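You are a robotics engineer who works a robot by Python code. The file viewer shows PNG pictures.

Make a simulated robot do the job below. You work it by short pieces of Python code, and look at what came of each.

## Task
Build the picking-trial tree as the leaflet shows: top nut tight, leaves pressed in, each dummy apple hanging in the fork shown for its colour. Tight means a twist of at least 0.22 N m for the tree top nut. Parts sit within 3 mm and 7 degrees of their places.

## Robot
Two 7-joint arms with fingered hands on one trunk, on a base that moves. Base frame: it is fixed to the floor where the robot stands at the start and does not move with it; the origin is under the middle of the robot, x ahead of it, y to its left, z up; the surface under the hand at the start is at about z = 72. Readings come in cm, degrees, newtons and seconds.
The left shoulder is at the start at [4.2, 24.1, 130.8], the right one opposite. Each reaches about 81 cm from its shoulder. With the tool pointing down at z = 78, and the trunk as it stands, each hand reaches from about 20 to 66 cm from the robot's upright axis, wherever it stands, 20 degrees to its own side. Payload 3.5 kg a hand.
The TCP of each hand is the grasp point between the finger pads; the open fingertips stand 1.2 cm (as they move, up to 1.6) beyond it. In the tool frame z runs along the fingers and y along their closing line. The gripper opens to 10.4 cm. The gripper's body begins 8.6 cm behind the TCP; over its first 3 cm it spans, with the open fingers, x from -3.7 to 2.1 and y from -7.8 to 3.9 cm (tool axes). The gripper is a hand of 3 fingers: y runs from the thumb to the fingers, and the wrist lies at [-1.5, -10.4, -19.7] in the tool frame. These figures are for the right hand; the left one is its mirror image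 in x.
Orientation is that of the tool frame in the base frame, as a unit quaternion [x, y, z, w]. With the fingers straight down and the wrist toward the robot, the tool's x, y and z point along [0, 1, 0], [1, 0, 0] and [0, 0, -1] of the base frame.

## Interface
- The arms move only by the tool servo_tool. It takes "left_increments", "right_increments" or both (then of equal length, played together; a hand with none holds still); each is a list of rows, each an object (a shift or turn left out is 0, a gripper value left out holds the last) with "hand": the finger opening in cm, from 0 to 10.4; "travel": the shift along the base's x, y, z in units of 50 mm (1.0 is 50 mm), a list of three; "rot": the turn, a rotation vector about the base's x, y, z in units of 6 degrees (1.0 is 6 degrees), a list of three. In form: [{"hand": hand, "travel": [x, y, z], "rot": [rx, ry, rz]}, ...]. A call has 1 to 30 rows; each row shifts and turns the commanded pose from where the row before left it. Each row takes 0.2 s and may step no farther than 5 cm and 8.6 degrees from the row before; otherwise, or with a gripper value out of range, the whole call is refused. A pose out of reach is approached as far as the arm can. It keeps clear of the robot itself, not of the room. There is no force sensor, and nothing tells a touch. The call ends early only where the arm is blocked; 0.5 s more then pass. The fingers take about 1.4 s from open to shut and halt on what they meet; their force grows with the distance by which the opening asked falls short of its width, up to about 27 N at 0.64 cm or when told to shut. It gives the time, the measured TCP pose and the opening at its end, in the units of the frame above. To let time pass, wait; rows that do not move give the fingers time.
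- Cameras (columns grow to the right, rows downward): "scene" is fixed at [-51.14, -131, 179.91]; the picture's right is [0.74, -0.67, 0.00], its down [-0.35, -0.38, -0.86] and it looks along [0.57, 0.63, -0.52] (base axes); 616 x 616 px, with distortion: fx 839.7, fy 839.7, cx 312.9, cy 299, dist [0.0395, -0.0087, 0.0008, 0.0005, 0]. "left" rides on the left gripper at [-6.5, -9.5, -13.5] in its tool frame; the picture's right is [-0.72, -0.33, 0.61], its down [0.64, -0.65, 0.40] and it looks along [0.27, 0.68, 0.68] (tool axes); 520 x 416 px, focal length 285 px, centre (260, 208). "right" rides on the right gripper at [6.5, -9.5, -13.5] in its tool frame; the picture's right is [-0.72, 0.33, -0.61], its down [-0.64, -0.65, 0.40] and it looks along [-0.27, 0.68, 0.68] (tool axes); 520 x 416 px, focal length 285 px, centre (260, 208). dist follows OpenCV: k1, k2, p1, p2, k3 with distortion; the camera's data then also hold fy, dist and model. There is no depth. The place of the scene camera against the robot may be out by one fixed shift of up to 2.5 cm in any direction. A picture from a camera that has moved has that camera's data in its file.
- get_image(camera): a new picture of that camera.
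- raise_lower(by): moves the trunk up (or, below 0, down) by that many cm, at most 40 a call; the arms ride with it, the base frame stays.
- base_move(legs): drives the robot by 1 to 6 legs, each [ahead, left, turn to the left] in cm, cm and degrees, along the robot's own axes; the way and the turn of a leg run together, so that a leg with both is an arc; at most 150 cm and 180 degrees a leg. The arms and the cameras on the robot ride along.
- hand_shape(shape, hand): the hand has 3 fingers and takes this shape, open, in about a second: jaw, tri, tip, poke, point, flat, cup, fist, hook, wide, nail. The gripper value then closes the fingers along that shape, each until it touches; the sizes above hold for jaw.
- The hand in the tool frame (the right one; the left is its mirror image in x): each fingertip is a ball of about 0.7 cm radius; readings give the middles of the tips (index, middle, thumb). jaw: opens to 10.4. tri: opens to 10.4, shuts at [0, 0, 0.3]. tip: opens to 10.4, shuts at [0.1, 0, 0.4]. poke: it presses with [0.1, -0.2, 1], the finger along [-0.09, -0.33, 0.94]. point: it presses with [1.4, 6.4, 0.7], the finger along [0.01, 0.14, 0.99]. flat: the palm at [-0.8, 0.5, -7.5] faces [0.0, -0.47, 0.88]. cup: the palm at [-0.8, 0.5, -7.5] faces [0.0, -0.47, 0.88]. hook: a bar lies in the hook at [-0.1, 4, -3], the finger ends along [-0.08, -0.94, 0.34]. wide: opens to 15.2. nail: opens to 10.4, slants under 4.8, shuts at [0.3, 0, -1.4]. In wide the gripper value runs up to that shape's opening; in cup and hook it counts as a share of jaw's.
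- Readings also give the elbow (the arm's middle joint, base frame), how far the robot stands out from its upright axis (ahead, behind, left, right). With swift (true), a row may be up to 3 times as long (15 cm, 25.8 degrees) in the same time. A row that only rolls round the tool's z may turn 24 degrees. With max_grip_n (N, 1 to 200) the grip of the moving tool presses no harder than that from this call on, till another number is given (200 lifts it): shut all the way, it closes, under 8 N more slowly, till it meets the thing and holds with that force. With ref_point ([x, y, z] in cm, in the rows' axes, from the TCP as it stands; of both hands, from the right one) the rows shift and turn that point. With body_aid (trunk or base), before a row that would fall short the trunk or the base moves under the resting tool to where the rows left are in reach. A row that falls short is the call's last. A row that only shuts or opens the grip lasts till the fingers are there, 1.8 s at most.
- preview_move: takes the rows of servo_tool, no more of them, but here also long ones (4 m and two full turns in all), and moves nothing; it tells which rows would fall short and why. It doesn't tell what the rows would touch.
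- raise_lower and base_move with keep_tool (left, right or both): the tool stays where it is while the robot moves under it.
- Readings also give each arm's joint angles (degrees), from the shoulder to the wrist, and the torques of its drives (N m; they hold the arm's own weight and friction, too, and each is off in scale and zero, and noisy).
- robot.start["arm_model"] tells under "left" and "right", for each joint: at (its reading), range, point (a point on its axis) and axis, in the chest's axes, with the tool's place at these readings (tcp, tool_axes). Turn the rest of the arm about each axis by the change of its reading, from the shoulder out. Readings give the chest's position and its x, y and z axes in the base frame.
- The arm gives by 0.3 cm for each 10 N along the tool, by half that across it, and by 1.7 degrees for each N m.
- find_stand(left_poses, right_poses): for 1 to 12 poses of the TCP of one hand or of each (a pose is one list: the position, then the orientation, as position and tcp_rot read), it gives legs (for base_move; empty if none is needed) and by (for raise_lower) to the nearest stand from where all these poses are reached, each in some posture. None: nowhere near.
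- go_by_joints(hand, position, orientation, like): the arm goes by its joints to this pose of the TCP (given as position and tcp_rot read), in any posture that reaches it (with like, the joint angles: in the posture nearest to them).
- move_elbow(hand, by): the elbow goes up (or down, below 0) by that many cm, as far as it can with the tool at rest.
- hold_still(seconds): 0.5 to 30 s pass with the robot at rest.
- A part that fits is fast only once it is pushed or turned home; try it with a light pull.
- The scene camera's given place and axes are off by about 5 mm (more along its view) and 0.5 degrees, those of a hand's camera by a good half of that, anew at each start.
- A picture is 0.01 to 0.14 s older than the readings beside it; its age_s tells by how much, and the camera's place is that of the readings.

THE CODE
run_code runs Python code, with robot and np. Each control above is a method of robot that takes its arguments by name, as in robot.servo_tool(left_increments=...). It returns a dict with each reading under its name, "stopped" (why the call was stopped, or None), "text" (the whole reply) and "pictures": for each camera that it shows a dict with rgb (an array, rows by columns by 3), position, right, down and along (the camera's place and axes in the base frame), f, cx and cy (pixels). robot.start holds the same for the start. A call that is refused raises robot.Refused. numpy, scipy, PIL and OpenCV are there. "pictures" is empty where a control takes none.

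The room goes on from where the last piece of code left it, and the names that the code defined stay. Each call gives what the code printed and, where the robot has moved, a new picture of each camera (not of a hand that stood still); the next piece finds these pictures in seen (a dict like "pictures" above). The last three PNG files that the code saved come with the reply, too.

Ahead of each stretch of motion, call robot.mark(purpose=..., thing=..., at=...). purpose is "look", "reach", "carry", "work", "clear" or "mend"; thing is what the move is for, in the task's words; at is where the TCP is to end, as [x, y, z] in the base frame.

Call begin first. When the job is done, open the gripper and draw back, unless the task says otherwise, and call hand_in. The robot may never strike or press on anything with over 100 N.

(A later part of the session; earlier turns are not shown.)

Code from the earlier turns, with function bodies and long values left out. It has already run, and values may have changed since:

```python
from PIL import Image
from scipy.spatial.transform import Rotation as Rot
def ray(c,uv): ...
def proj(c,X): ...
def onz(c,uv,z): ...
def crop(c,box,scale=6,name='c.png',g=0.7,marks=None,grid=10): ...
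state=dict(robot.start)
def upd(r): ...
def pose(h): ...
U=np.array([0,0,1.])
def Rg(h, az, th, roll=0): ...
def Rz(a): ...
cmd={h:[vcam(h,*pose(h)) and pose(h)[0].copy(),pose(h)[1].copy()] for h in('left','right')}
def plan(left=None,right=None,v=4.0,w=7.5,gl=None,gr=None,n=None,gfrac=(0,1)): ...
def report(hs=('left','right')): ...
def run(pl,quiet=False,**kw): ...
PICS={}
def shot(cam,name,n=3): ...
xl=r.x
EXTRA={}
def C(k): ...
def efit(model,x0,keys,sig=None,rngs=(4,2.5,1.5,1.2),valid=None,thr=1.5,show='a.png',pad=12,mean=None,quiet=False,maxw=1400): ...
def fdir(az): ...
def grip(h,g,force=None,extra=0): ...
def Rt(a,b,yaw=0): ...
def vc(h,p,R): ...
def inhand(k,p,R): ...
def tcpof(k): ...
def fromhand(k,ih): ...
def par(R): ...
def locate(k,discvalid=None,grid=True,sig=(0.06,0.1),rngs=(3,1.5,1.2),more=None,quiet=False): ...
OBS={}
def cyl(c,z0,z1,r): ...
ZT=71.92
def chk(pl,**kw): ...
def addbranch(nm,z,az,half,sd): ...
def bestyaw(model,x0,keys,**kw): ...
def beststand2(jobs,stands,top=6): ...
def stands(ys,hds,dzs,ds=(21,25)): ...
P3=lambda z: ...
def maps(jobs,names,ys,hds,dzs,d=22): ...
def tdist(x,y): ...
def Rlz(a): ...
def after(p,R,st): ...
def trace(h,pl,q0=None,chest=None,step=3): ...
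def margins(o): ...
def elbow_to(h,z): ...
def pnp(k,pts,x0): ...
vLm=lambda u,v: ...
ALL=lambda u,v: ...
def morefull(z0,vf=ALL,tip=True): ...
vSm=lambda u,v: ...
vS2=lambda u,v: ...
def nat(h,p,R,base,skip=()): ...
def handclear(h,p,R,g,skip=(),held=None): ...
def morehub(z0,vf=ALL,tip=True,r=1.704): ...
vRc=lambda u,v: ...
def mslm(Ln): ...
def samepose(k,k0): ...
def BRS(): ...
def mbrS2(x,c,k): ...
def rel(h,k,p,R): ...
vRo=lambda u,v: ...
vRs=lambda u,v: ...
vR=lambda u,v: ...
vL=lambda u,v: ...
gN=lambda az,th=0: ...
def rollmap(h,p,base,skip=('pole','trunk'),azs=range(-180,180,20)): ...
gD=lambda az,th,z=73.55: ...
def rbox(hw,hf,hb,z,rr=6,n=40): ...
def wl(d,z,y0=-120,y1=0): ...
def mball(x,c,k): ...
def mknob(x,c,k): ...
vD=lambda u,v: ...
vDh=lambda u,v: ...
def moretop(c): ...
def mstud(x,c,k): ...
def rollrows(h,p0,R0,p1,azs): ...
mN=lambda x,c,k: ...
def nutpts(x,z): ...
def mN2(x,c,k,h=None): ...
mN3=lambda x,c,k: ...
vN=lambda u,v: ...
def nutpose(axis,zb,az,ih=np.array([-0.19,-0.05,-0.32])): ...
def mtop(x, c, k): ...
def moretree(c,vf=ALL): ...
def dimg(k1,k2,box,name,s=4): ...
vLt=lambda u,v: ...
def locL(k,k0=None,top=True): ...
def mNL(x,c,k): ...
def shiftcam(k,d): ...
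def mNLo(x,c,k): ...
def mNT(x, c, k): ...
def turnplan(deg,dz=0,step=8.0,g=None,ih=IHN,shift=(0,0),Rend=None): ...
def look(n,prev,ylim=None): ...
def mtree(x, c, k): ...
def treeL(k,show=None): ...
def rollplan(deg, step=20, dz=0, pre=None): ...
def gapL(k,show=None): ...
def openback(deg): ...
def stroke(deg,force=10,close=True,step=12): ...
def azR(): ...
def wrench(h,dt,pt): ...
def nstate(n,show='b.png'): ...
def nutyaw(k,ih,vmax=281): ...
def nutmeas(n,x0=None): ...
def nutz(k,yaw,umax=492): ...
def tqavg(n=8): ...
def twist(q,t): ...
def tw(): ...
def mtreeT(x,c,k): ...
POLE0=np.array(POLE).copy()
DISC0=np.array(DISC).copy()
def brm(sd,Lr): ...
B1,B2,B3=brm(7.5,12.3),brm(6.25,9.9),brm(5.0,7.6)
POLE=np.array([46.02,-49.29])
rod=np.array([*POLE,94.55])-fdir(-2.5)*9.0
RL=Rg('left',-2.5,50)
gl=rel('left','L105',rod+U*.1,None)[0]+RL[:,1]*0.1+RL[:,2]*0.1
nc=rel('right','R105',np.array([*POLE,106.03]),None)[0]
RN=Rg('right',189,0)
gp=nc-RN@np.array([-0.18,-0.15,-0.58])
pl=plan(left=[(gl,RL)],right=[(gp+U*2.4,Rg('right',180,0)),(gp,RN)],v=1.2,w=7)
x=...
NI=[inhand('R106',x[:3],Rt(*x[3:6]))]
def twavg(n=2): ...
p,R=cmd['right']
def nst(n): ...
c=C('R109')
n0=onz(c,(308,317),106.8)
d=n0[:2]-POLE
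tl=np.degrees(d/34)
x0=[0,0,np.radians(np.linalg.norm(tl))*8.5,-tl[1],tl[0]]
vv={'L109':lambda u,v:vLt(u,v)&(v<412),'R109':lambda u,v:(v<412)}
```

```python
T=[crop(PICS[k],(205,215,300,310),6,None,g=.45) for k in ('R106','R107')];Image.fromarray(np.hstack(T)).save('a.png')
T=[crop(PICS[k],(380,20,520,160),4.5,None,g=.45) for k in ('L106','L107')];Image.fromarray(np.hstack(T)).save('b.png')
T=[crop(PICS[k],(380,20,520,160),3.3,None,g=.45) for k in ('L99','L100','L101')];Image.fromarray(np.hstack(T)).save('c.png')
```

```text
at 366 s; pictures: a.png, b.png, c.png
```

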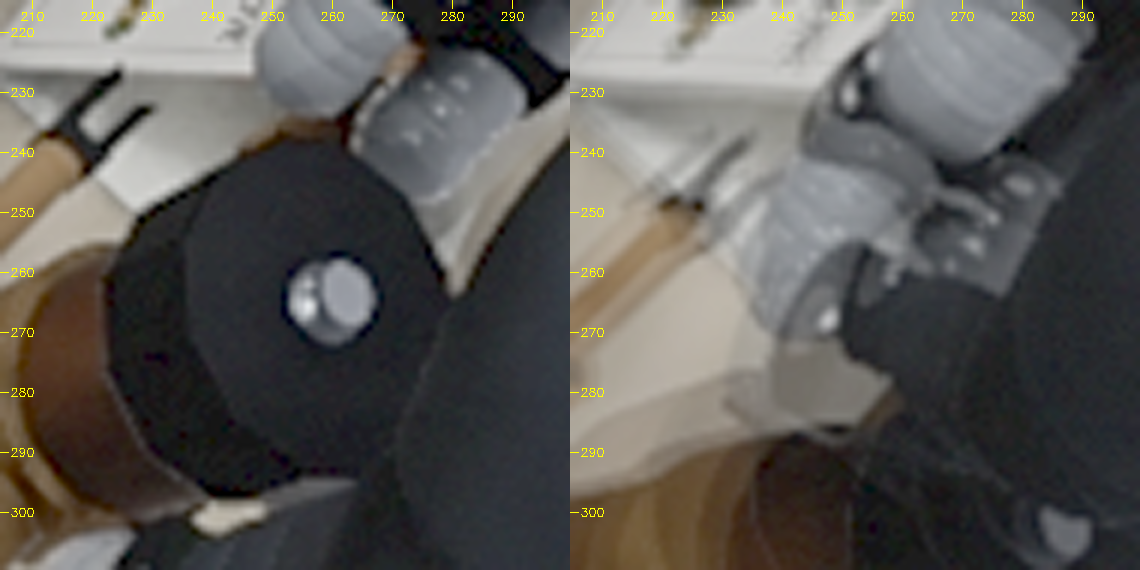

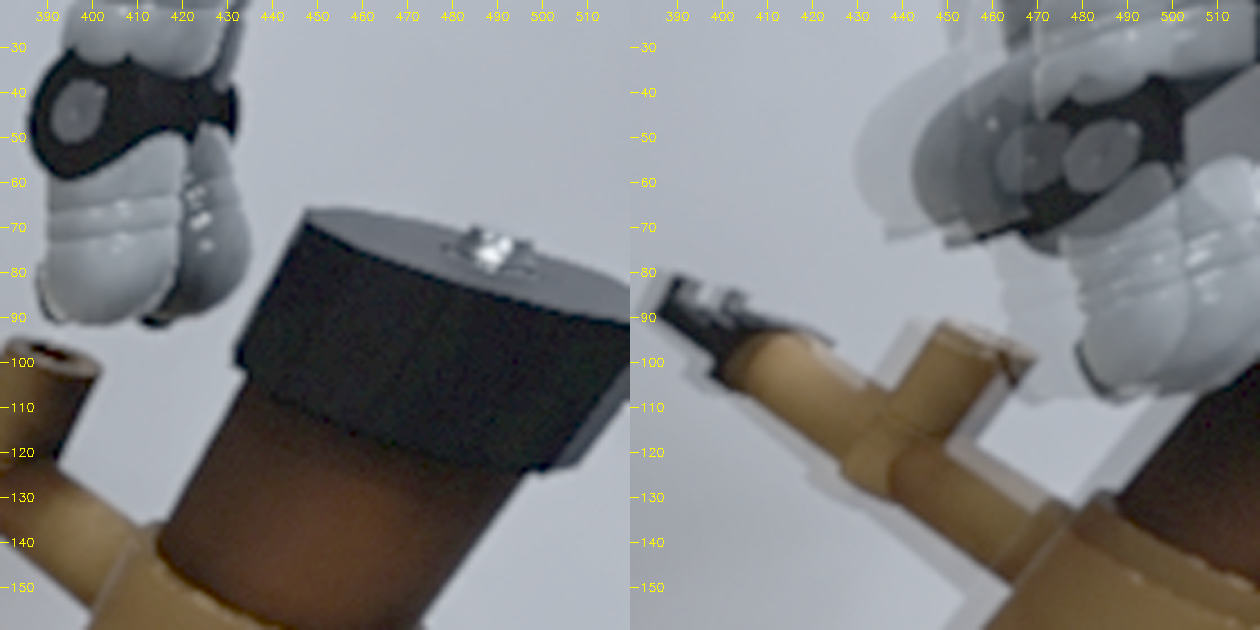

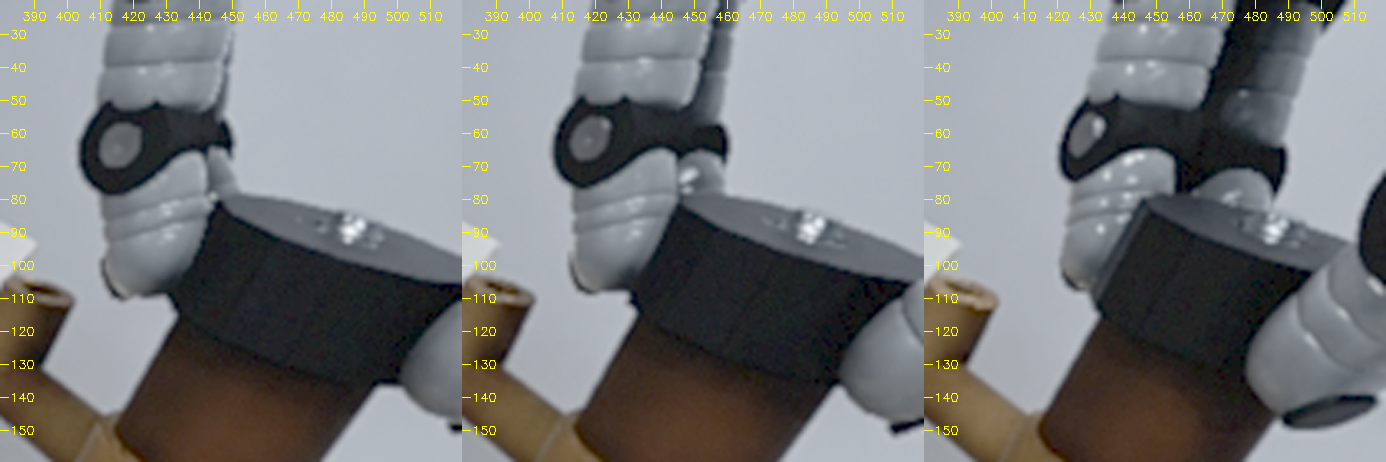

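```python
robot.mark(purpose='mend',thing='tree (set it upright)',at=[34.4,-48.3,91.6])
p,R=cmd['right']
pl=plan(right=[(p+np.array([-0.5,0.1,4.6]),Rg('right',189,0))],v=1.6);run(pl)
tv=np.radians(np.array([1.5,7.0,0]));dirn=np.array([tv[1],-tv[0],0]);dirn/=np.linalg.norm(dirn)
piv=np.array([*POLE,ZT])+dirn*8.45
pL,RL0=cmd['left'];cp=pose('left')[0]+U*0.9
W=[]
for t in (0.33,0.66,1.0):
    D=Rot.from_rotvec(-tv*t).as_matrix();W.append((pL+(piv+D@(cp-piv))-cp,RL0))
W.append((W[-1][0]+np.array([-0.45,0.05,-0.75]),RL0));print([w[0] for w in W])
pl=plan(left=W,right=[(cmd['right'][0],cmd['right'][1])],v=0.4,gr=5.4);print(len(pl['left']['rows']))
print(robot.preview_move(left_increments=pl['left']['rows'])['text'])
run(pl)
print(state['left_joint torques'],state['left_fingertips'])
shot('left','L110');shot('right','R110');EXTRA['L110']=EXTRA['L106'].copy();locate('L110',None,grid=True,rngs=(5,3,1.5,1.2),sig=(.2,.3))
EXTRA['R110']=np.zeros(6);locate('R110',None,grid=True,rngs=(4,2,1.5,1.2),sig=(.2,.3))
vv={'L110':lambda u,v:vLt(u,v)&(v<412),'R110':lambda u,v:(v<412)&(u<200)}
xt=efit(mtreeT,[0,0,0,0,0],['L110','R110'],sig=[1,1,.3,3,3],valid=vv,rngs=(10,6,4,2,1.5,1.2),show='a.png')
```

```text
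right read [ 45.6  -49.18 110.22] read-cmd [ 0.04 -0.2   0.4 ] rot err [-0.09 -0.35  0.18] gap 0.01 q [55.5, 59.1, -86.3, 123.5, 26.6, -58.1, 64.0] elbow [70.97, -74.75, 136.94]
[array([ 36.51, -48.64,  93.94]), array([ 35.61, -48.44,  93.16]), array([ 34.71, -48.25,  92.33]), array([ 34.26, -48.2 ,  91.58])]
14
every row is in reach
left fingertips at the last pose, as now bent (base frame): [[35.0, -47.7, 91.9], [33.8, -48.0, 90.6], [34.2, -47.9, 91.7]]
left read [ 34.33 -48.28  91.56] read-cmd [ 0.07 -0.08 -0.02] rot err [-0.23 -0.41 -0.  ] gap 0.12 q [16.3, 3.9, -59.7, 56.4, -47.7, -8.1, 133.1] elbow [-1.25, -71.58, 118.15]
right read [ 45.64 -49.21 110.18] read-cmd [ 0.08 -0.23  0.36] rot err [-0.2  -0.36  0.06] gap 5.11 q [55.5, 59.1, -86.3, 123.4, 26.6, -58.1, 64.0] elbow [70.97, -74.75, 136.94]
[6.85, -4.3, 1.5, 4.58, -0.17, 0.31, 0.0] [[-0.62, 0.37, 0.22], [1.09, 0.16, 0.17], [0.13, 0.27, -0.11]]
locate L110 [-0.2   0.03 -0.06 -0.06 -0.06 -0.15] [247] med 0.04
locate R110 [-0.13 -0.16 -0.02 -0.12  0.02 -0.15] [90] med 0.16
fit [0.133, 0.021, -0.108, -0.11, 0.309] sd [0.009, 0.007, 0.018, 0.029, 0.048] {'L110': (81, 0.18), 'R110': (91, 0.21)}
at 372 s; pictures: scene, right, left, a.png
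```

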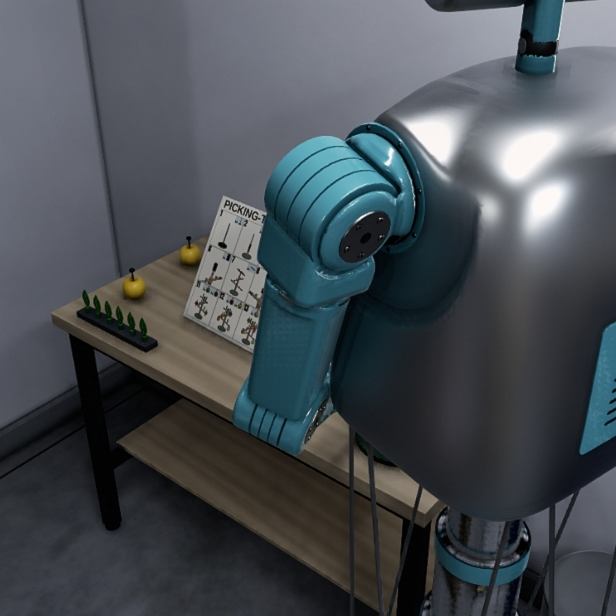

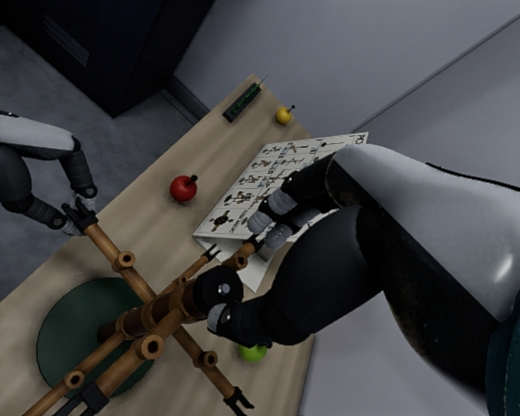

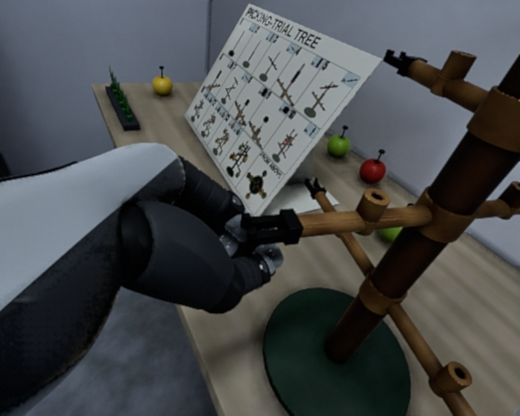

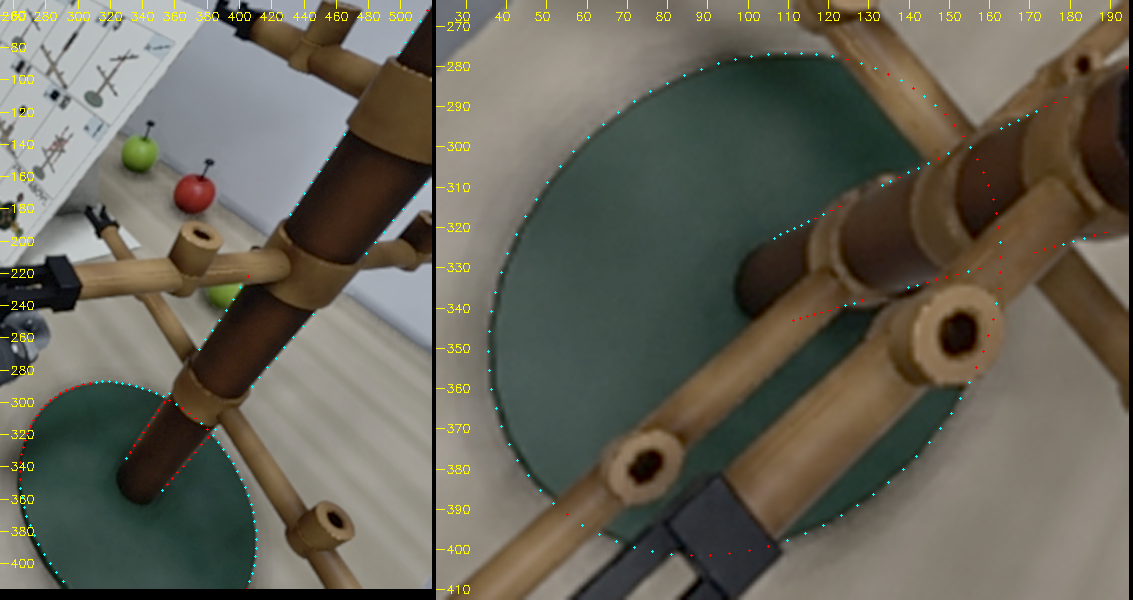

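```python
robot.mark(purpose='clear',thing='middle branch',at=[27.5,-49.5,101])
grip('left',4.8)
p,R=cmd['left'];Rv=Rg('left',-14,55);pv=np.array([27.5,-49.5,101])
print(proj(vc('left',pv,Rv),[[*POLE,106],[*POLE,73.2]]))
pl=plan(left=[(p-R[:,2]*3+np.array([0,-0.3,0]),R),(p-R[:,2]*6.5+np.array([0,-0.4,0]),R),(pv,Rv)],v=2.5);chk(pl)
run(pl)
shot('left','L111');shot('right','R111');EXTRA['L111']=np.zeros(6);locate('L111',None,grid=True,rngs=(5,3,1.5,1.2),sig=(.2,.3))
samepose('R111','R110')
vv={'L111':lambda u,v:(u<516)&(v<412)&~((u<312)&(v>285)&(v<350)),'R111':lambda u,v:(v<412)&~((u>200)&(v>265)&(v<350))&~((u>245)&(v<260))}
Pn=POLE+[.25,0]
T1=efit(B1,[*Pn,86.45,0,0,87],['L111','R111'],sig=[.2,.2,.1,1,1,8],valid=vv,rngs=(6,5,3,2,1.5),show=None)
T2=efit(B2,[*Pn,95.68,0,0,-2.5],['L111','R111'],sig=[.2,.2,.1,1,1,8],valid=vv,rngs=(6,5,3,2,1.5),show=None)
T3=efit(B3,[*Pn,102.45,0,0,84.5],['L111','R111'],sig=[.2,.2,.1,1,1,8],valid=vv,rngs=(6,5,3,2,1.5),show='a.png')
for y in (0,10,20): xn=efit(mNT,[*Pn,106.08,0,0,y],['L111'],sig=[.2,.2,.3,.5,.5,8],rngs=(5,3,2,1.5,1.2),show='b.png')
```

```text
left gap 4.67 tips [[-0.59, 3.15, 0.4], [1.14, 3.11, 0.41], [0.01, -3.18, 0.23]] stopped None t 373.0
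[[448.1  161.3 ]
 [314.95 342.01]]
left clearances {('t2', 'hand'): (1.6, 0)} end q [ 31.  31. -81.  88. -22.  -9. 131.] max ik err 0.0 elbow [-14.33 -65.42 123.94]
left read [ 27.51 -49.63 101.  ] read-cmd [ 0.01 -0.13 -0.  ] rot err [-0.4  -0.04  0.07] gap 4.69 q [31.1, 31.4, -81.4, 88.8, -21.0, -9.9, 130.6] elbow [-14.2, -65.25, 124.05]
locate L111 [-0.17  0.04 -0.07  0.08  0.   -0.04] [183] med 0.03
shift (0.5263710239668171, -0.05903150117838152)
fit [46.241, -49.01, 86.506, 0.459, 2.84, 83.564] sd [0.011, 0.014, 0.015, 0.11, 0.418, 0.062] {'L111': (63, 0.21), 'R111': (61, 0.21)}
fit [46.214, -49.376, 95.938, 0.034, -2.458, -6.903] sd [0.013, 0.008, 0.016, 0.279, 0.151, 0.072] {'L111': (63, 0.3), 'R111': (69, 0.2)}
fit [46.236, -49.242, 102.356, -0.022, -0.135, 81.513] sd [0.008, 0.008, 0.007, 0.08, 0.299, 0.073] {'L111': (72, 0.23), 'R111': (53, 0.31)}
fit [46.248, -49.225, 106.053, -0.069, 0.508, -5.12] sd [0.083, 0.025, 0.025, 0.217, 0.19, 1.612] {'L111': (76, 0.09)}
fit [46.115, -49.237, 106.089, -0.078, 0.514, 5.05] sd [0.09, 0.026, 0.027, 0.227, 0.199, 1.394] {'L111': (77, 0.15)}
fit [46.252, -49.226, 106.052, -0.043, 0.509, 24.221] sd [0.083, 0.026, 0.025, 0.217, 0.19, 1.648] {'L111': (76, 0.08)}
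at 375 s; pictures: scene, left, a.png, b.png
```

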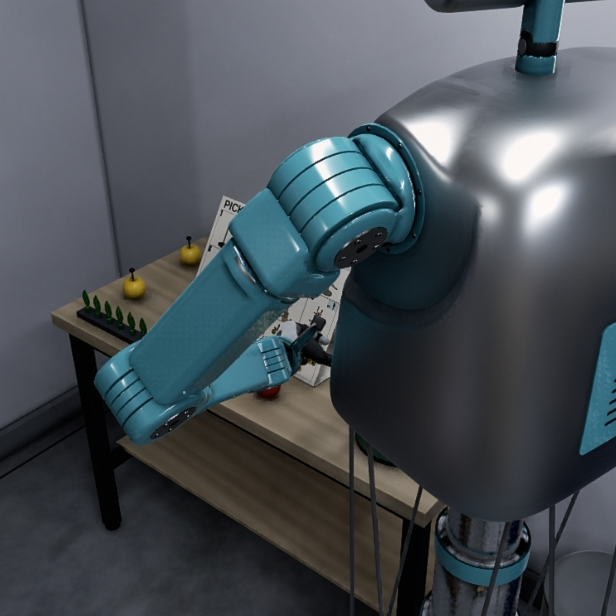

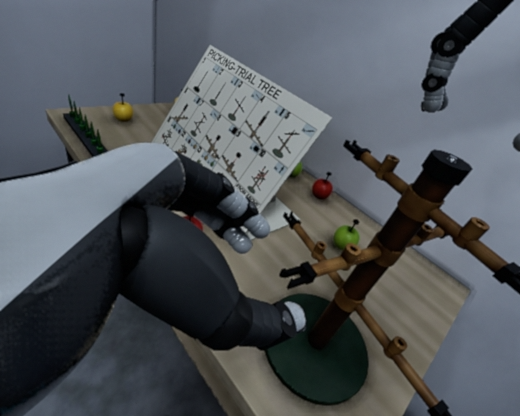

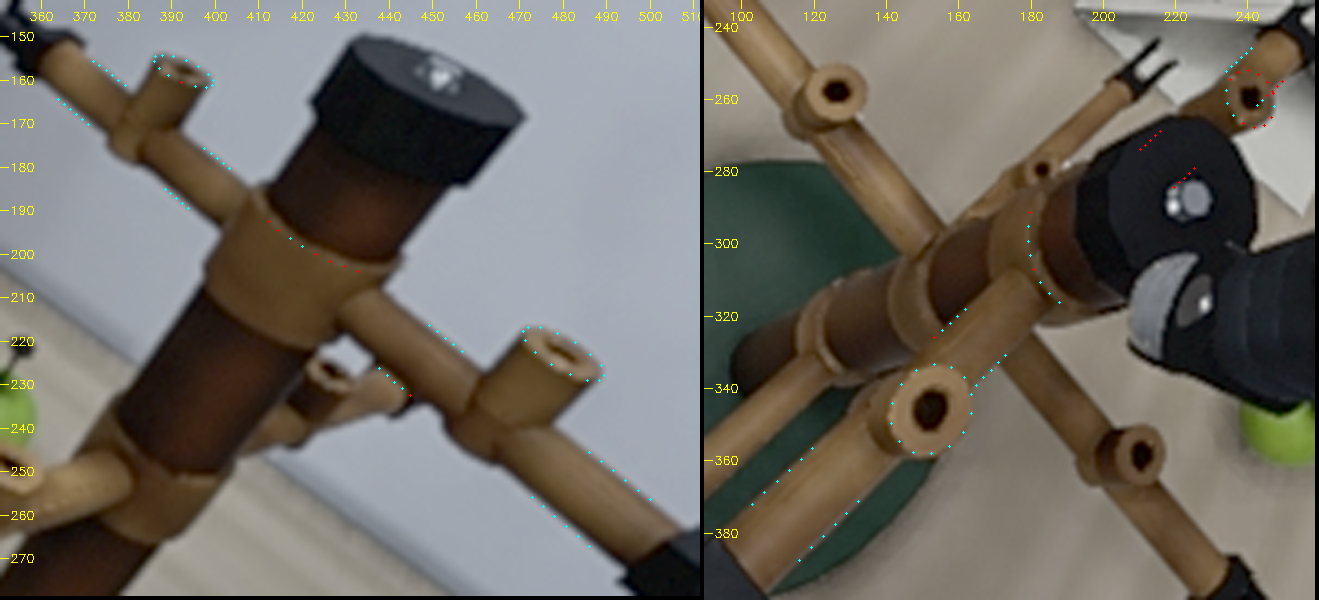

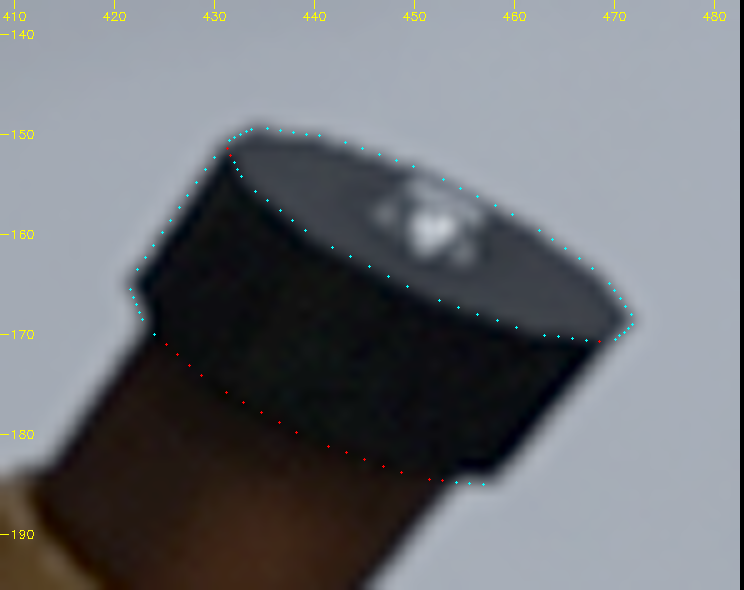

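```python
POLE=np.array([46.24,-49.25]);DISC=np.r_[DISC0[:2]+(POLE-POLE0),DISC0[2:]]
EXTRA['R111']=np.zeros(6)
xr=efit(mN3,[46.5,-49.35,106.05,0,0,-4],['R111'],sig=[.4,.4,.1,.3,.3,8],valid={'R111':lambda u,v:(v<298)&~((abs(u-223)<9)&(abs(v-288)<10))},rngs=(5,3,2,1.5,1.2),show='a.png')
nc=rel('right','R111',xr[:3],None)[0];print(nc)
IHT=np.array([-0.03,-0.15,-0.85]);RN=Rg('right',183,0);gp=nc-RN@IHT
robot.mark(purpose='reach',thing='tree top nut',at=[float(v) for v in gp])
run(plan(right=[(gp+U*2.2,RN),(gp,RN)],v=1.2))
def nmeas(k,ih,yaw,vmax=999):
    shot('right',k);EXTRA[k]=np.zeros(6);p,R=fromhand(k,(ih,np.eye(3)));u0=proj(C(k),p)
    x=efit(mN3,np.r_[p,0,0,yaw],[k],sig=[.4,.4,.3,.5,.5,8],valid={k:lambda u,v:~((abs(u-u0[0]-2)<10)&(abs(v-u0[1])<11))&(v<vmax)&~((u>268)&(v>268))},rngs=(5,3,2,1.5,1.2),show='b.png',quiet=True)
    ih=inhand(k,x[:3],np.eye(3))[0];print(k,'az',azR().round(1),'nut',x.round(2),'rel',((x[5]-azR())%30).round(1),'ih',ih);return x,ih
x112,ih=nmeas('R112',IHT,xr[5]);tw()
shot('left','L112');crop(PICS['L112'],(390,110,520,215),8,'c.png',g=.5)
```

```text
fit [46.465, -49.309, 106.087, 0.131, -0.028, -5.626] sd [0.016, 0.039, 0.061, 0.277, 0.273, 1.539] {'R111': (36, 0.15)}
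[ 46.4  -49.16 105.84]
right read [ 46.53 -49.13 105.23] read-cmd [ 0.17 -0.11  0.24] rot err [-0.34 -0.24  0.21] gap 5.11 q [50.2, 56.1, -88.1, 117.4, 18.0, -57.0, 72.4] elbow [69.77, -74.59, 134.5]
R112 az 183.2 nut [ 46.52 -49.35 106.25   0.     0.16  -4.94] rel 21.9 ih [-0.05 -0.19 -0.84]
twist 0.03 [-0.56  0.08  0.02]
at 377 s; pictures: scene, right, a.png, b.png, c.png
```

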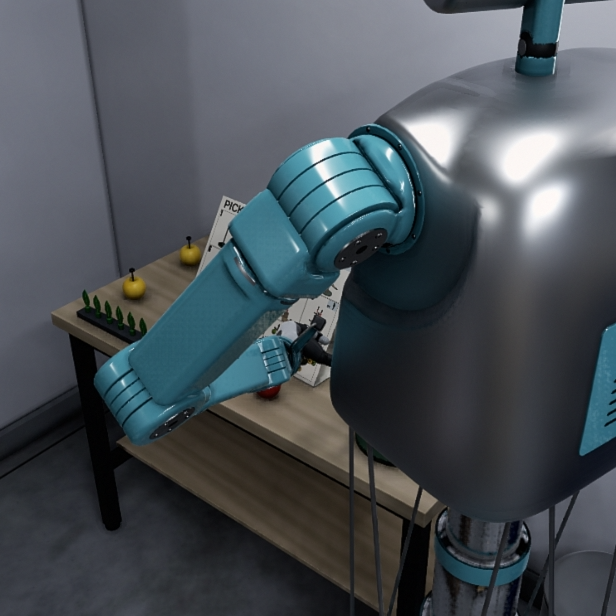

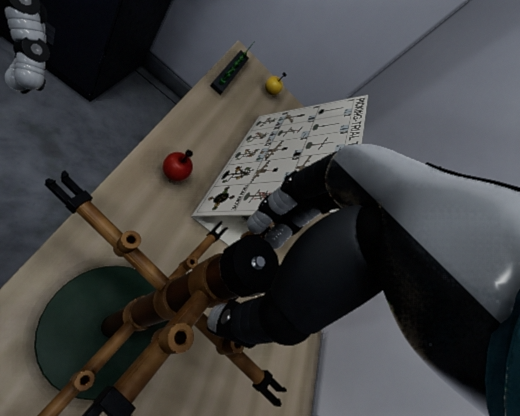

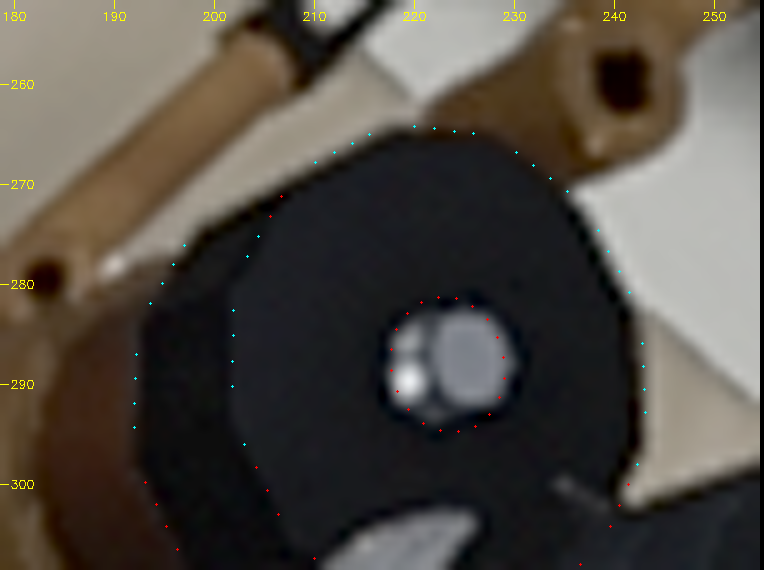

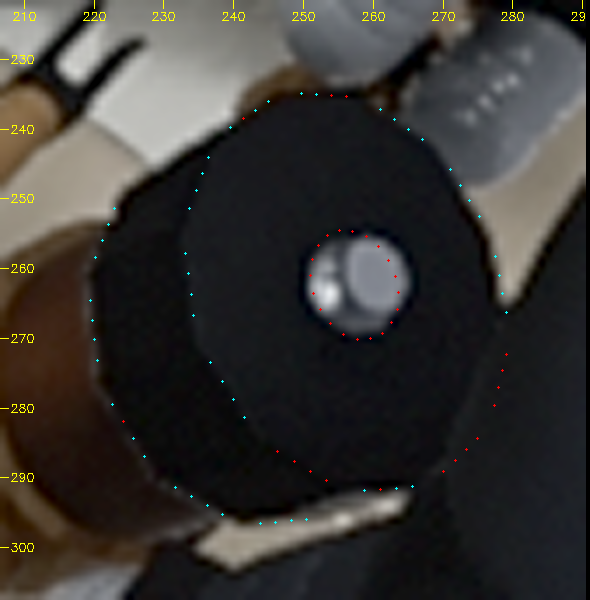

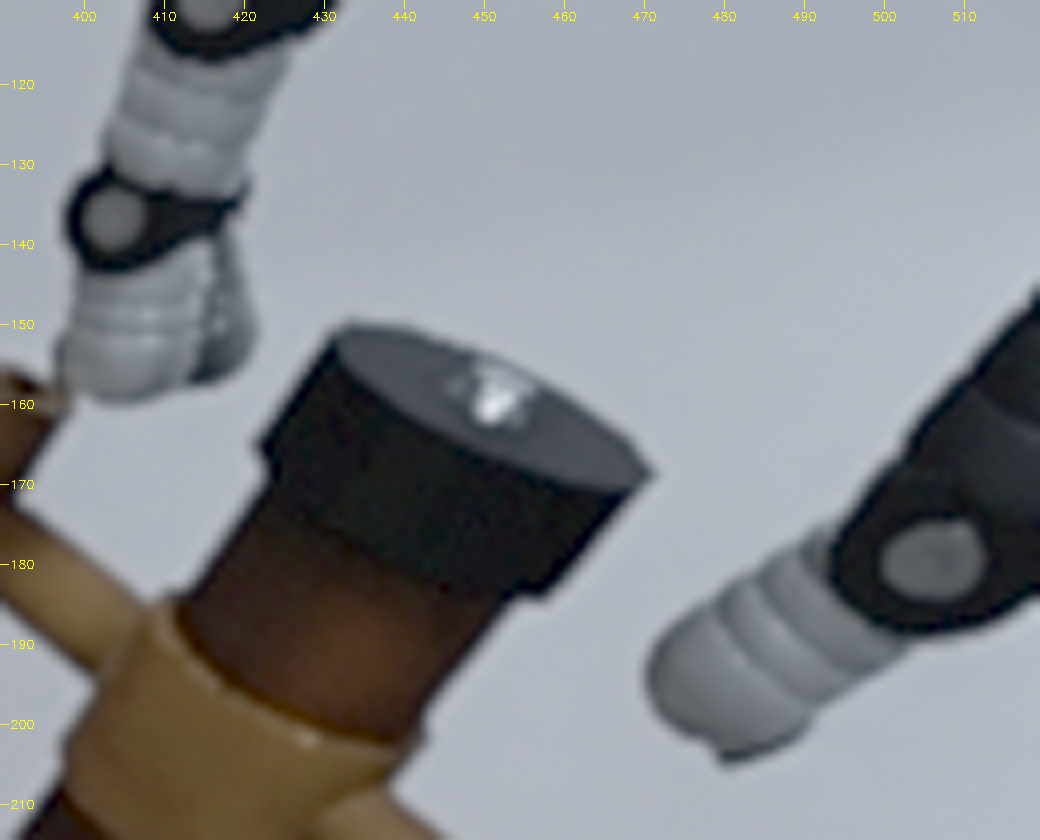

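```python
samepose('L112','L111');c=C('L112')
pt_,Rr=tcpof('R112');off=np.array([*POLE,106.05])-x112[:3]
for nm,uv,tip in (('index',(404.3,152.3),state['right_fingertips'][0]),('thumb',(479.5,194),state['right_fingertips'][2])):
    X=pt_+Rr@np.array(tip)+off;d=ray(c,uv);t=((X-c['position'])[:2]@d[:2])/(d[:2]@d[:2]);Y=c['position']+t*d;print(nm,X,Y,proj(c,X))
print(xn)
```

```text
shift (0.7378904476984047, -0.17998483704508317)
index [ 45.43 -45.78 104.71] [ 45.39 -45.68 104.78] [405.   153.44]
thumb [ 46.36 -52.58 104.86] [ 46.37 -52.63 104.78] [479.58 192.92]
[ 46.25 -49.23 106.05  -0.04   0.51  24.22]
at 377 s; pictures: none, as the robot has not moved
```

```python
p,R=cmd['right']
run(plan(right=[(p+U*0.46,R)],v=.5))
x113,ih=nmeas('R113',ih+[0,0,.44],x112[5]);tw()
assert abs(ih[2]+0.42)<0.15 and abs(ih[0]+0.05)<0.14
robot.mark(purpose='work',thing='tree top nut',at=[float(v) for v in cmd['right'][0]])
def okgrip():
    t=np.array(state['right_fingertips']);w=(t[0,1]+t[1,1])/2-t[2,1];print('  tips',t.tolist(),'w',round(w,2),'gap',state['right_finger_gap']);return w>3.95 and abs(t[2,0])<0.65
grip('right',2.4,force=27);tw();TW=[]
if okgrip():
    for st in (9,6,6,6,6):
        run(plan(right=[(cmd['right'][0],Rz(-st)@cmd['right'][1])],w=3.5),quiet=True);t=tw();TW.append((azR(),t,state['right_joint angles'],state['right_joint torques']))
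        shot('right','R114',n=1)
        if not okgrip() or t>0.42: break
grip('right',5.2);tw()
x115,ih=nmeas('R115',ih,x113[5]-10)
shot('left','L115');crop(PICS['R114'],(205,215,300,310),7,'c.png',g=.45)
```

```text
right read [ 46.51 -49.12 105.67] read-cmd [ 0.15 -0.1   0.22] rot err [-0.46 -0.13  0.21] gap 5.11 q [50.6, 56.4, -87.8, 118.1, 18.5, -57.4, 72.2] elbow [70.32, -74.53, 134.74]
R113 az 183.2 nut [ 46.51 -49.29 106.11  -0.07  -0.13  -5.5 ] rel 21.3 ih [-0.06 -0.14 -0.43]
twist -0.01 [-0.35 -0.    0.01]
right gap 2.76 tips [[0.65, 2.09, 0.37], [-1.1, 1.97, 0.3], [0.01, -2.25, 0.31]] stopped None t 378.4
twist 0.05 [-1.07 -0.11  0.18]
  tips [[0.65, 2.09, 0.37], [-1.1, 1.97, 0.3], [0.01, -2.25, 0.31]] w 4.28 gap 2.76
twist 0.15 [-0.93 -0.23  0.34]
  tips [[0.62, 2.11, 0.45], [-1.21, 2.1, 0.38], [-0.24, -2.2, 0.27]] w 4.3 gap 2.77
twist 0.34 [-1.11 -0.27  0.56]
  tips [[0.62, 2.11, 0.45], [-1.09, 2.07, 0.34], [-0.27, -2.2, 0.24]] w 4.29 gap 2.71
twist 0.35 [-1.1   0.36  0.24]
  tips [[0.62, 2.11, 0.45], [-1.11, 2.03, 0.32], [-0.08, -2.17, 0.31]] w 4.24 gap 2.81
twist 0.41 [-0.95  0.71  0.1 ]
  tips [[0.65, 2.07, 0.44], [-1.09, 1.89, 0.28], [-0.08, -2.17, 0.31]] w 4.15 gap 2.67
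twist 0.54 [-0.96  0.61  0.29]
  tips [[0.65, 2.07, 0.44], [-1.15, 1.88, 0.25], [-0.17, -2.18, 0.33]] w 4.16 gap 2.83
right gap 5.17 tips [[0.56, 3.3, 0.38], [-1.19, 3.19, 0.44], [0.07, -3.42, 0.33]] stopped None t 384.9
twist 0.03 [-0.44  0.06  0.03]
R115 az 150.0 nut [ 46.38 -49.39 106.08  -0.13   0.44  -9.17] rel 20.8 ih [-0.02 -0.27 -0.39]
at 385 s; pictures: scene, right, b.png, c.png
```

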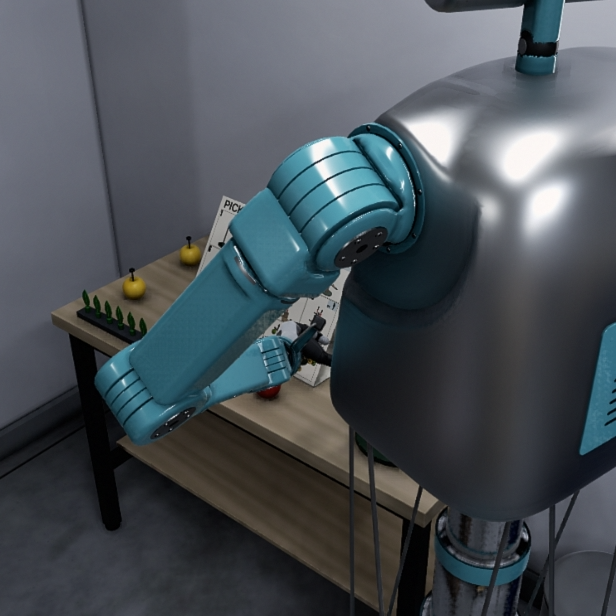

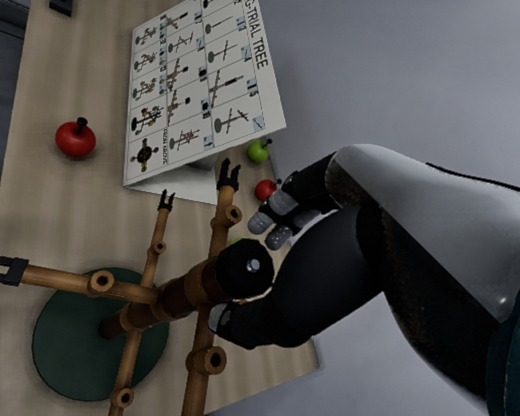

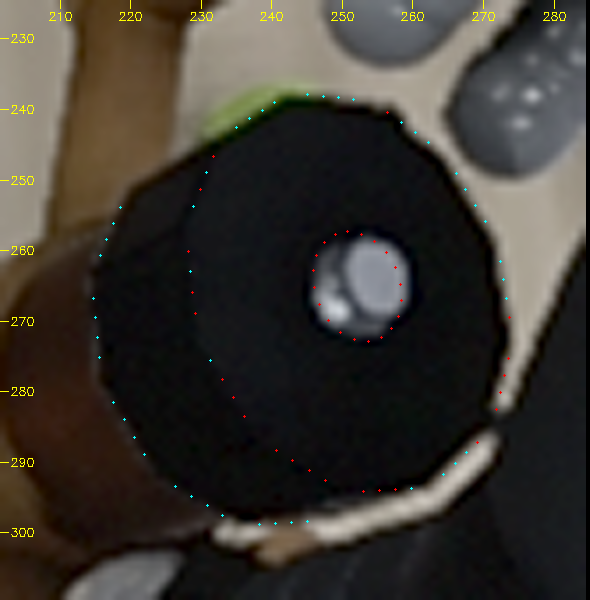

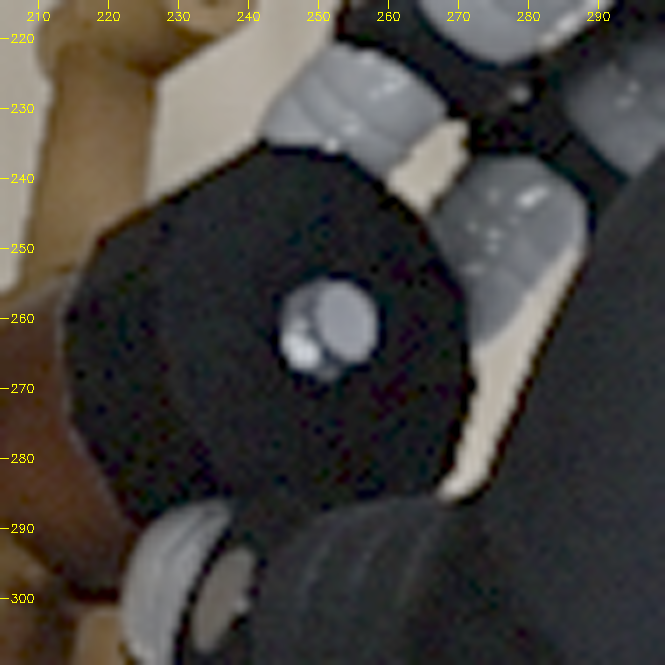

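```python
samepose('L115','L111');locate('L115',None,grid=True,rngs=(2,1.5,1.2),sig=(.2,.3))
EXTRA['R115']=np.zeros(6);locate('R115',None,grid=True,rngs=(4,2,1.5,1.2),sig=(.2,.3))
vv={'L115':lambda u,v:(u<516)&(v<412)&~((u<312)&(v>285)&(v<350)),'R115':lambda u,v:(v<412)&~((u>205)&(v>235)&(v<345))&~((u>245)&(v<260))}
xt=efit(mtreeT,[0,0,0,0,0],['L115','R115'],sig=[1,1,.1,1,1],valid=vv,rngs=(6,4,2,1.5,1.2),show=None)
Pn=POLE+xt[:2]+np.radians([xt[4],-xt[3]])*20;print(Pn)
for y in (0,-3,-6):
    T1=efit(B1,[*Pn,86.45,0,0,83.6+y],['L115','R115'],sig=[.1,.1,.1,.7,.7,8],valid=vv,rngs=(4,3,2,1.5),show='a.png')
    T2=efit(B2,[*Pn,95.68,0,0,-6+y],['L115','R115'],sig=[.1,.1,.1,.7,.7,8],valid=vv,rngs=(4,3,2,1.5),show='b.png')
    T3=efit(B3,[*Pn,102.45,0,0,81.5+y],['L115','R115'],sig=[.1,.1,.1,.7,.7,8],valid=vv,rngs=(4,3,2,1.5),show='c.png')
```

```text
shift (0.8472177020410641, -0.7519740309339085)
locate L115 [-0.16  0.04 -0.07  0.07  0.01 -0.02] [182] med 0.04
locate R115 [-0.11 -0.15 -0.09 -0.05  0.14 -0.07] [229] med 0.04
fit [-0.173, 0.003, -0.155, 0.416, -1.049] sd [0.009, 0.006, 0.024, 0.04, 0.092] {'L115': (84, 0.35), 'R115': (104, 0.16)}
[ 45.7  -49.39]
fit [46.053, -49.663, 86.483, 0.125, 0.36, 82.647] sd [0.012, 0.014, 0.018, 0.135, 0.384, 0.09] {'L115': (59, 0.22), 'R115': (48, 0.14)}
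fit [46.131, -49.224, 95.626, -0.005, 0.311, -6.426] sd [0.011, 0.008, 0.014, 0.266, 0.111, 0.065] {'L115': (64, 0.21), 'R115': (42, 0.19)}
fit [46.175, -49.246, 102.343, 0.05, -0.093, 80.529] sd [0.008, 0.007, 0.008, 0.091, 0.255, 0.071] {'L115': (75, 0.35), 'R115': (60, 0.21)}
fit [45.811, -49.299, 86.747, -1.694, -0.317, 80.968] sd [0.017, 0.012, 0.023, 0.143, 0.411, 0.116] {'L115': (67, 0.24), 'R115': (43, 0.53)}
fit [46.067, -49.239, 95.66, 0.162, 0.287, -6.501] sd [0.021, 0.009, 0.017, 0.297, 0.108, 0.065] {'L115': (63, 0.18), 'R115': (34, 0.26)}
fit [45.665, -49.319, 102.582, -1.273, 1.64, 76.342] sd [0.009, 0.008, 0.008, 0.103, 0.246, 0.076] {'L115': (67, 0.39), 'R115': (47, 0.31)}
fit [45.571, -49.376, 86.156, 1.659, 0.462, 79.547] sd [0.015, 0.013, 0.025, 0.176, 0.462, 0.123] {'L115': (48, 0.56), 'R115': (40, 0.56)}
fit [45.935, -49.564, 95.644, -0.706, -1.786, -13.059] sd [0.017, 0.012, 0.02, 0.35, 0.17, 0.106] {'L115': (39, 0.47), 'R115': (28, 0.3)}
fit [45.665, -49.319, 102.582, -1.274, 1.64, 76.342] sd [0.009, 0.008, 0.008, 0.103, 0.246, 0.076] {'L115': (67, 0.39), 'R115': (47, 0.31)}
at 385 s; pictures: a.png, b.png, c.png
```

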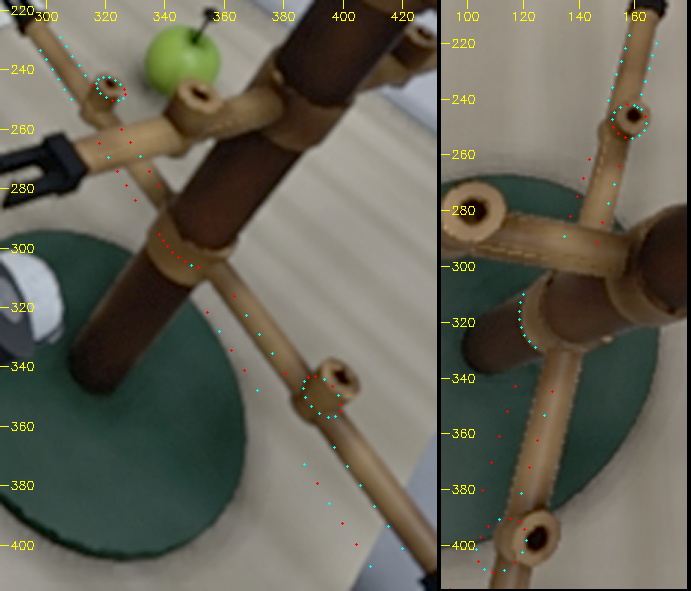

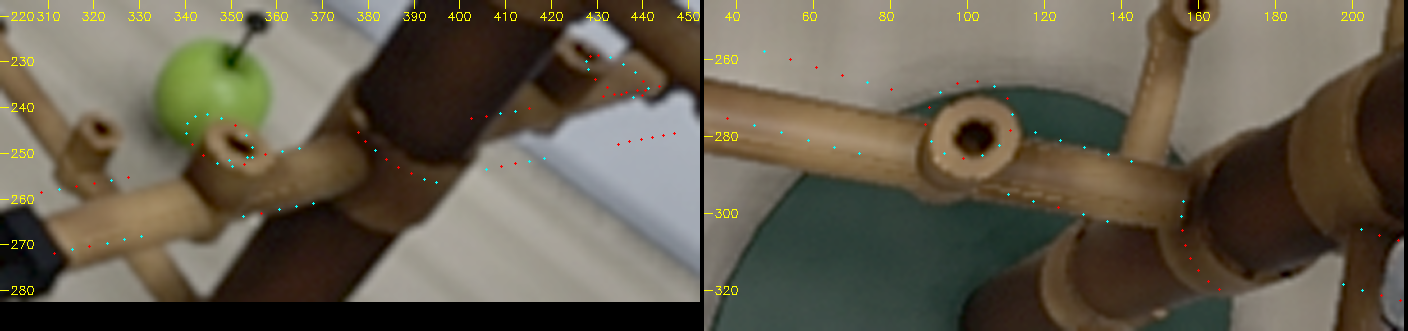

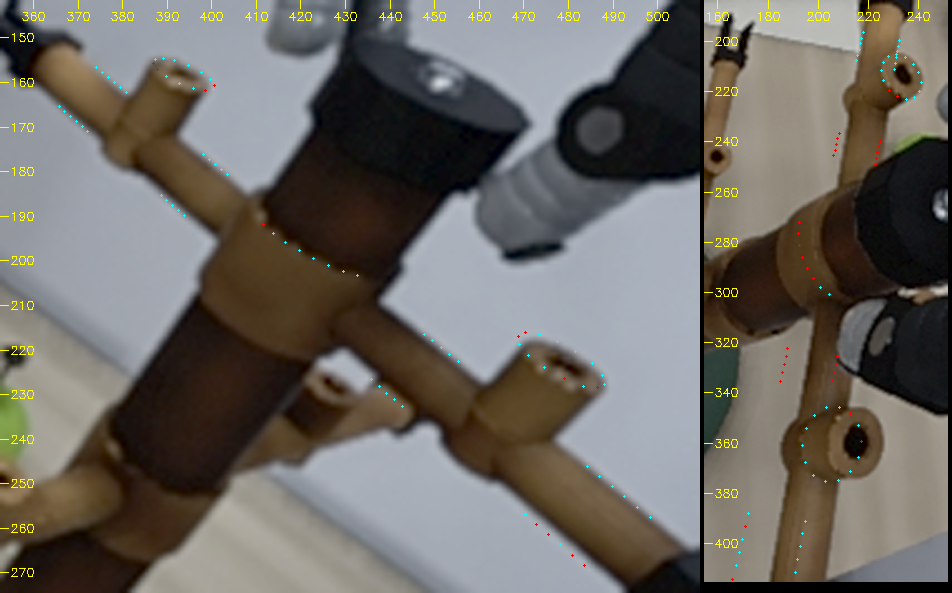

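```python
Pn=np.array([46.16,-49.24])
T1=efit(B1,[*Pn,86.42,0,0,83.3],['L115','R115'],sig=[.1,.1,.1,.7,.7,8],valid=vv,rngs=(2.5,2,1.5),show=None)
T2=efit(B2,[*Pn,95.63,0,0,-6.4],['L115','R115'],sig=[.1,.1,.1,.7,.7,8],valid=vv,rngs=(2.5,2,1.5),show=None)
T3=efit(B3,[*Pn,102.35,0,0,80.6],['L115','R115'],sig=[.1,.1,.1,.7,.7,8],valid=vv,rngs=(2.5,2,1.5),show=None)
print(list(PICS.keys()))
T=[]
for k in ('L59','L68','L58','S58'):
    c=C(k);u=proj(c,[26.5,20,76]);print(k,u);T.append(crop(PICS[k],(u[0]-50,u[1]-35,u[0]+50,u[1]+35),7,None,g=.6)[:490,:700])
Image.fromarray(np.vstack([np.hstack(T[:2]),np.hstack(T[2:])])).save('a.png')
print(xl)
```

```text
fit [46.126, -49.24, 86.437, 0.121, 0.166, 82.725] sd [0.01, 0.009, 0.017, 0.12, 0.324, 0.08] {'L115': (66, 0.23), 'R115': (61, 0.17)}
fit [46.14, -49.221, 95.62, 0.014, 0.296, -6.426] sd [0.011, 0.008, 0.014, 0.267, 0.112, 0.065] {'L115': (66, 0.21), 'R115': (41, 0.17)}
fit [46.181, -49.245, 102.339, 0.053, -0.031, 80.519] sd [0.008, 0.007, 0.007, 0.09, 0.256, 0.071] {'L115': (75, 0.32), 'R115': (60, 0.2)}
['L0', 'R0', 'L1', 'R1', 'S1', 'S0', 'R2', 'R3', 'R4', 'S4', 'R5', 'S5', 'R6', 'S6', 'R7', 'S7', 'R8', 'S8', 'R9', 'S9', 'R10', 'S10', 'R11', 'R12', 'S12', 'R13', 'L14', 'R14', 'S14', 'L15', 'L16', 'S16', 'R16', 'L17', 'L18', 'L19', 'L20', 'R20', 'S20', 'L21', 'S21', 'L22', 'S22', 'L23', 'S23', 'L24', 'S24', 'L25', 'S25', 'R26', 'S26', 'L26', 'R27', 'S27', 'L27', 'R28', 'S28', 'R29', 'S29', 'R30', 'S30', 'L31', 'R31', 'S31', 'L32', 'L33', 'L34', 'S34', 'R34', 'L35', 'S35', 'L36', 'S36', 'L37', 'S37', 'L38', 'S38', 'L39', 'L40', 'S40', 'L41', 'R41', 'R42', 'R43', 'R44', 'R45', 'L45', 'R46', 'L46', 'R47', 'L47', 'R48', 'L48', 'R49', 'R50', 'R51', 'R52', 'R53', 'L53', 'R54', 'L54', 'R55', 'L55', 'R56', 'L56', 'L57', 'R57', 'S58',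 'L58', 'R59', 'L59', 'R60', 'R61', 'R62', 'R63', 'L63', 'R64', 'L64', 'R65', 'R66', 'R67', 'R68', 'L68', 'R69', 'R70', 'R71', 'L71', 'L72', 'L73', 'R73', 'L74', 'R74', 'L75', 'R75', 'L76', 'R76', 'L77', 'R77', 'L78', 'R78', 'L79', 'R79', 'L80', 'R80', 'L81', 'R81', 'L82', 'R82', 'L83', 'R83', 'R84', 'L84', 'L85', 'R85', 'R86', 'L86', 'L87', 'R87', 'L88', 'R88', 'L89', 'R89', 'L90', 'R90', 'L91', 'R91', 'L92', 'R92', 'L93', 'R93', 'L94', 'R94', 'L95', 'R95', 'L96', 'R96', 'L97', 'R97', 'R98', 'L99', 'R99', 'L100', 'R100', 'L101', 'R101', 'L102', 'R102', 'L103', 'R103', 'L104', 'R104', 'L105', 'R105', 'L106', 'R106', 'R107', 'L107', 'R108', 'L108', 'L109', 'R109', 'L110', 'R110', 'L111', 'R111', 'R112', 'L112', 'R113', 'R114', 'R115', 'L115']
L59 [138.16  58.73]
L68 [169.94 131.26]
L58 [179.08 151.31]
S58 [116.51 317.6 ]
[54.7  15.78 95.77 -1.64  1.51 -0.87  8.03  8.74]
at 385 s; pictures: a.png
```

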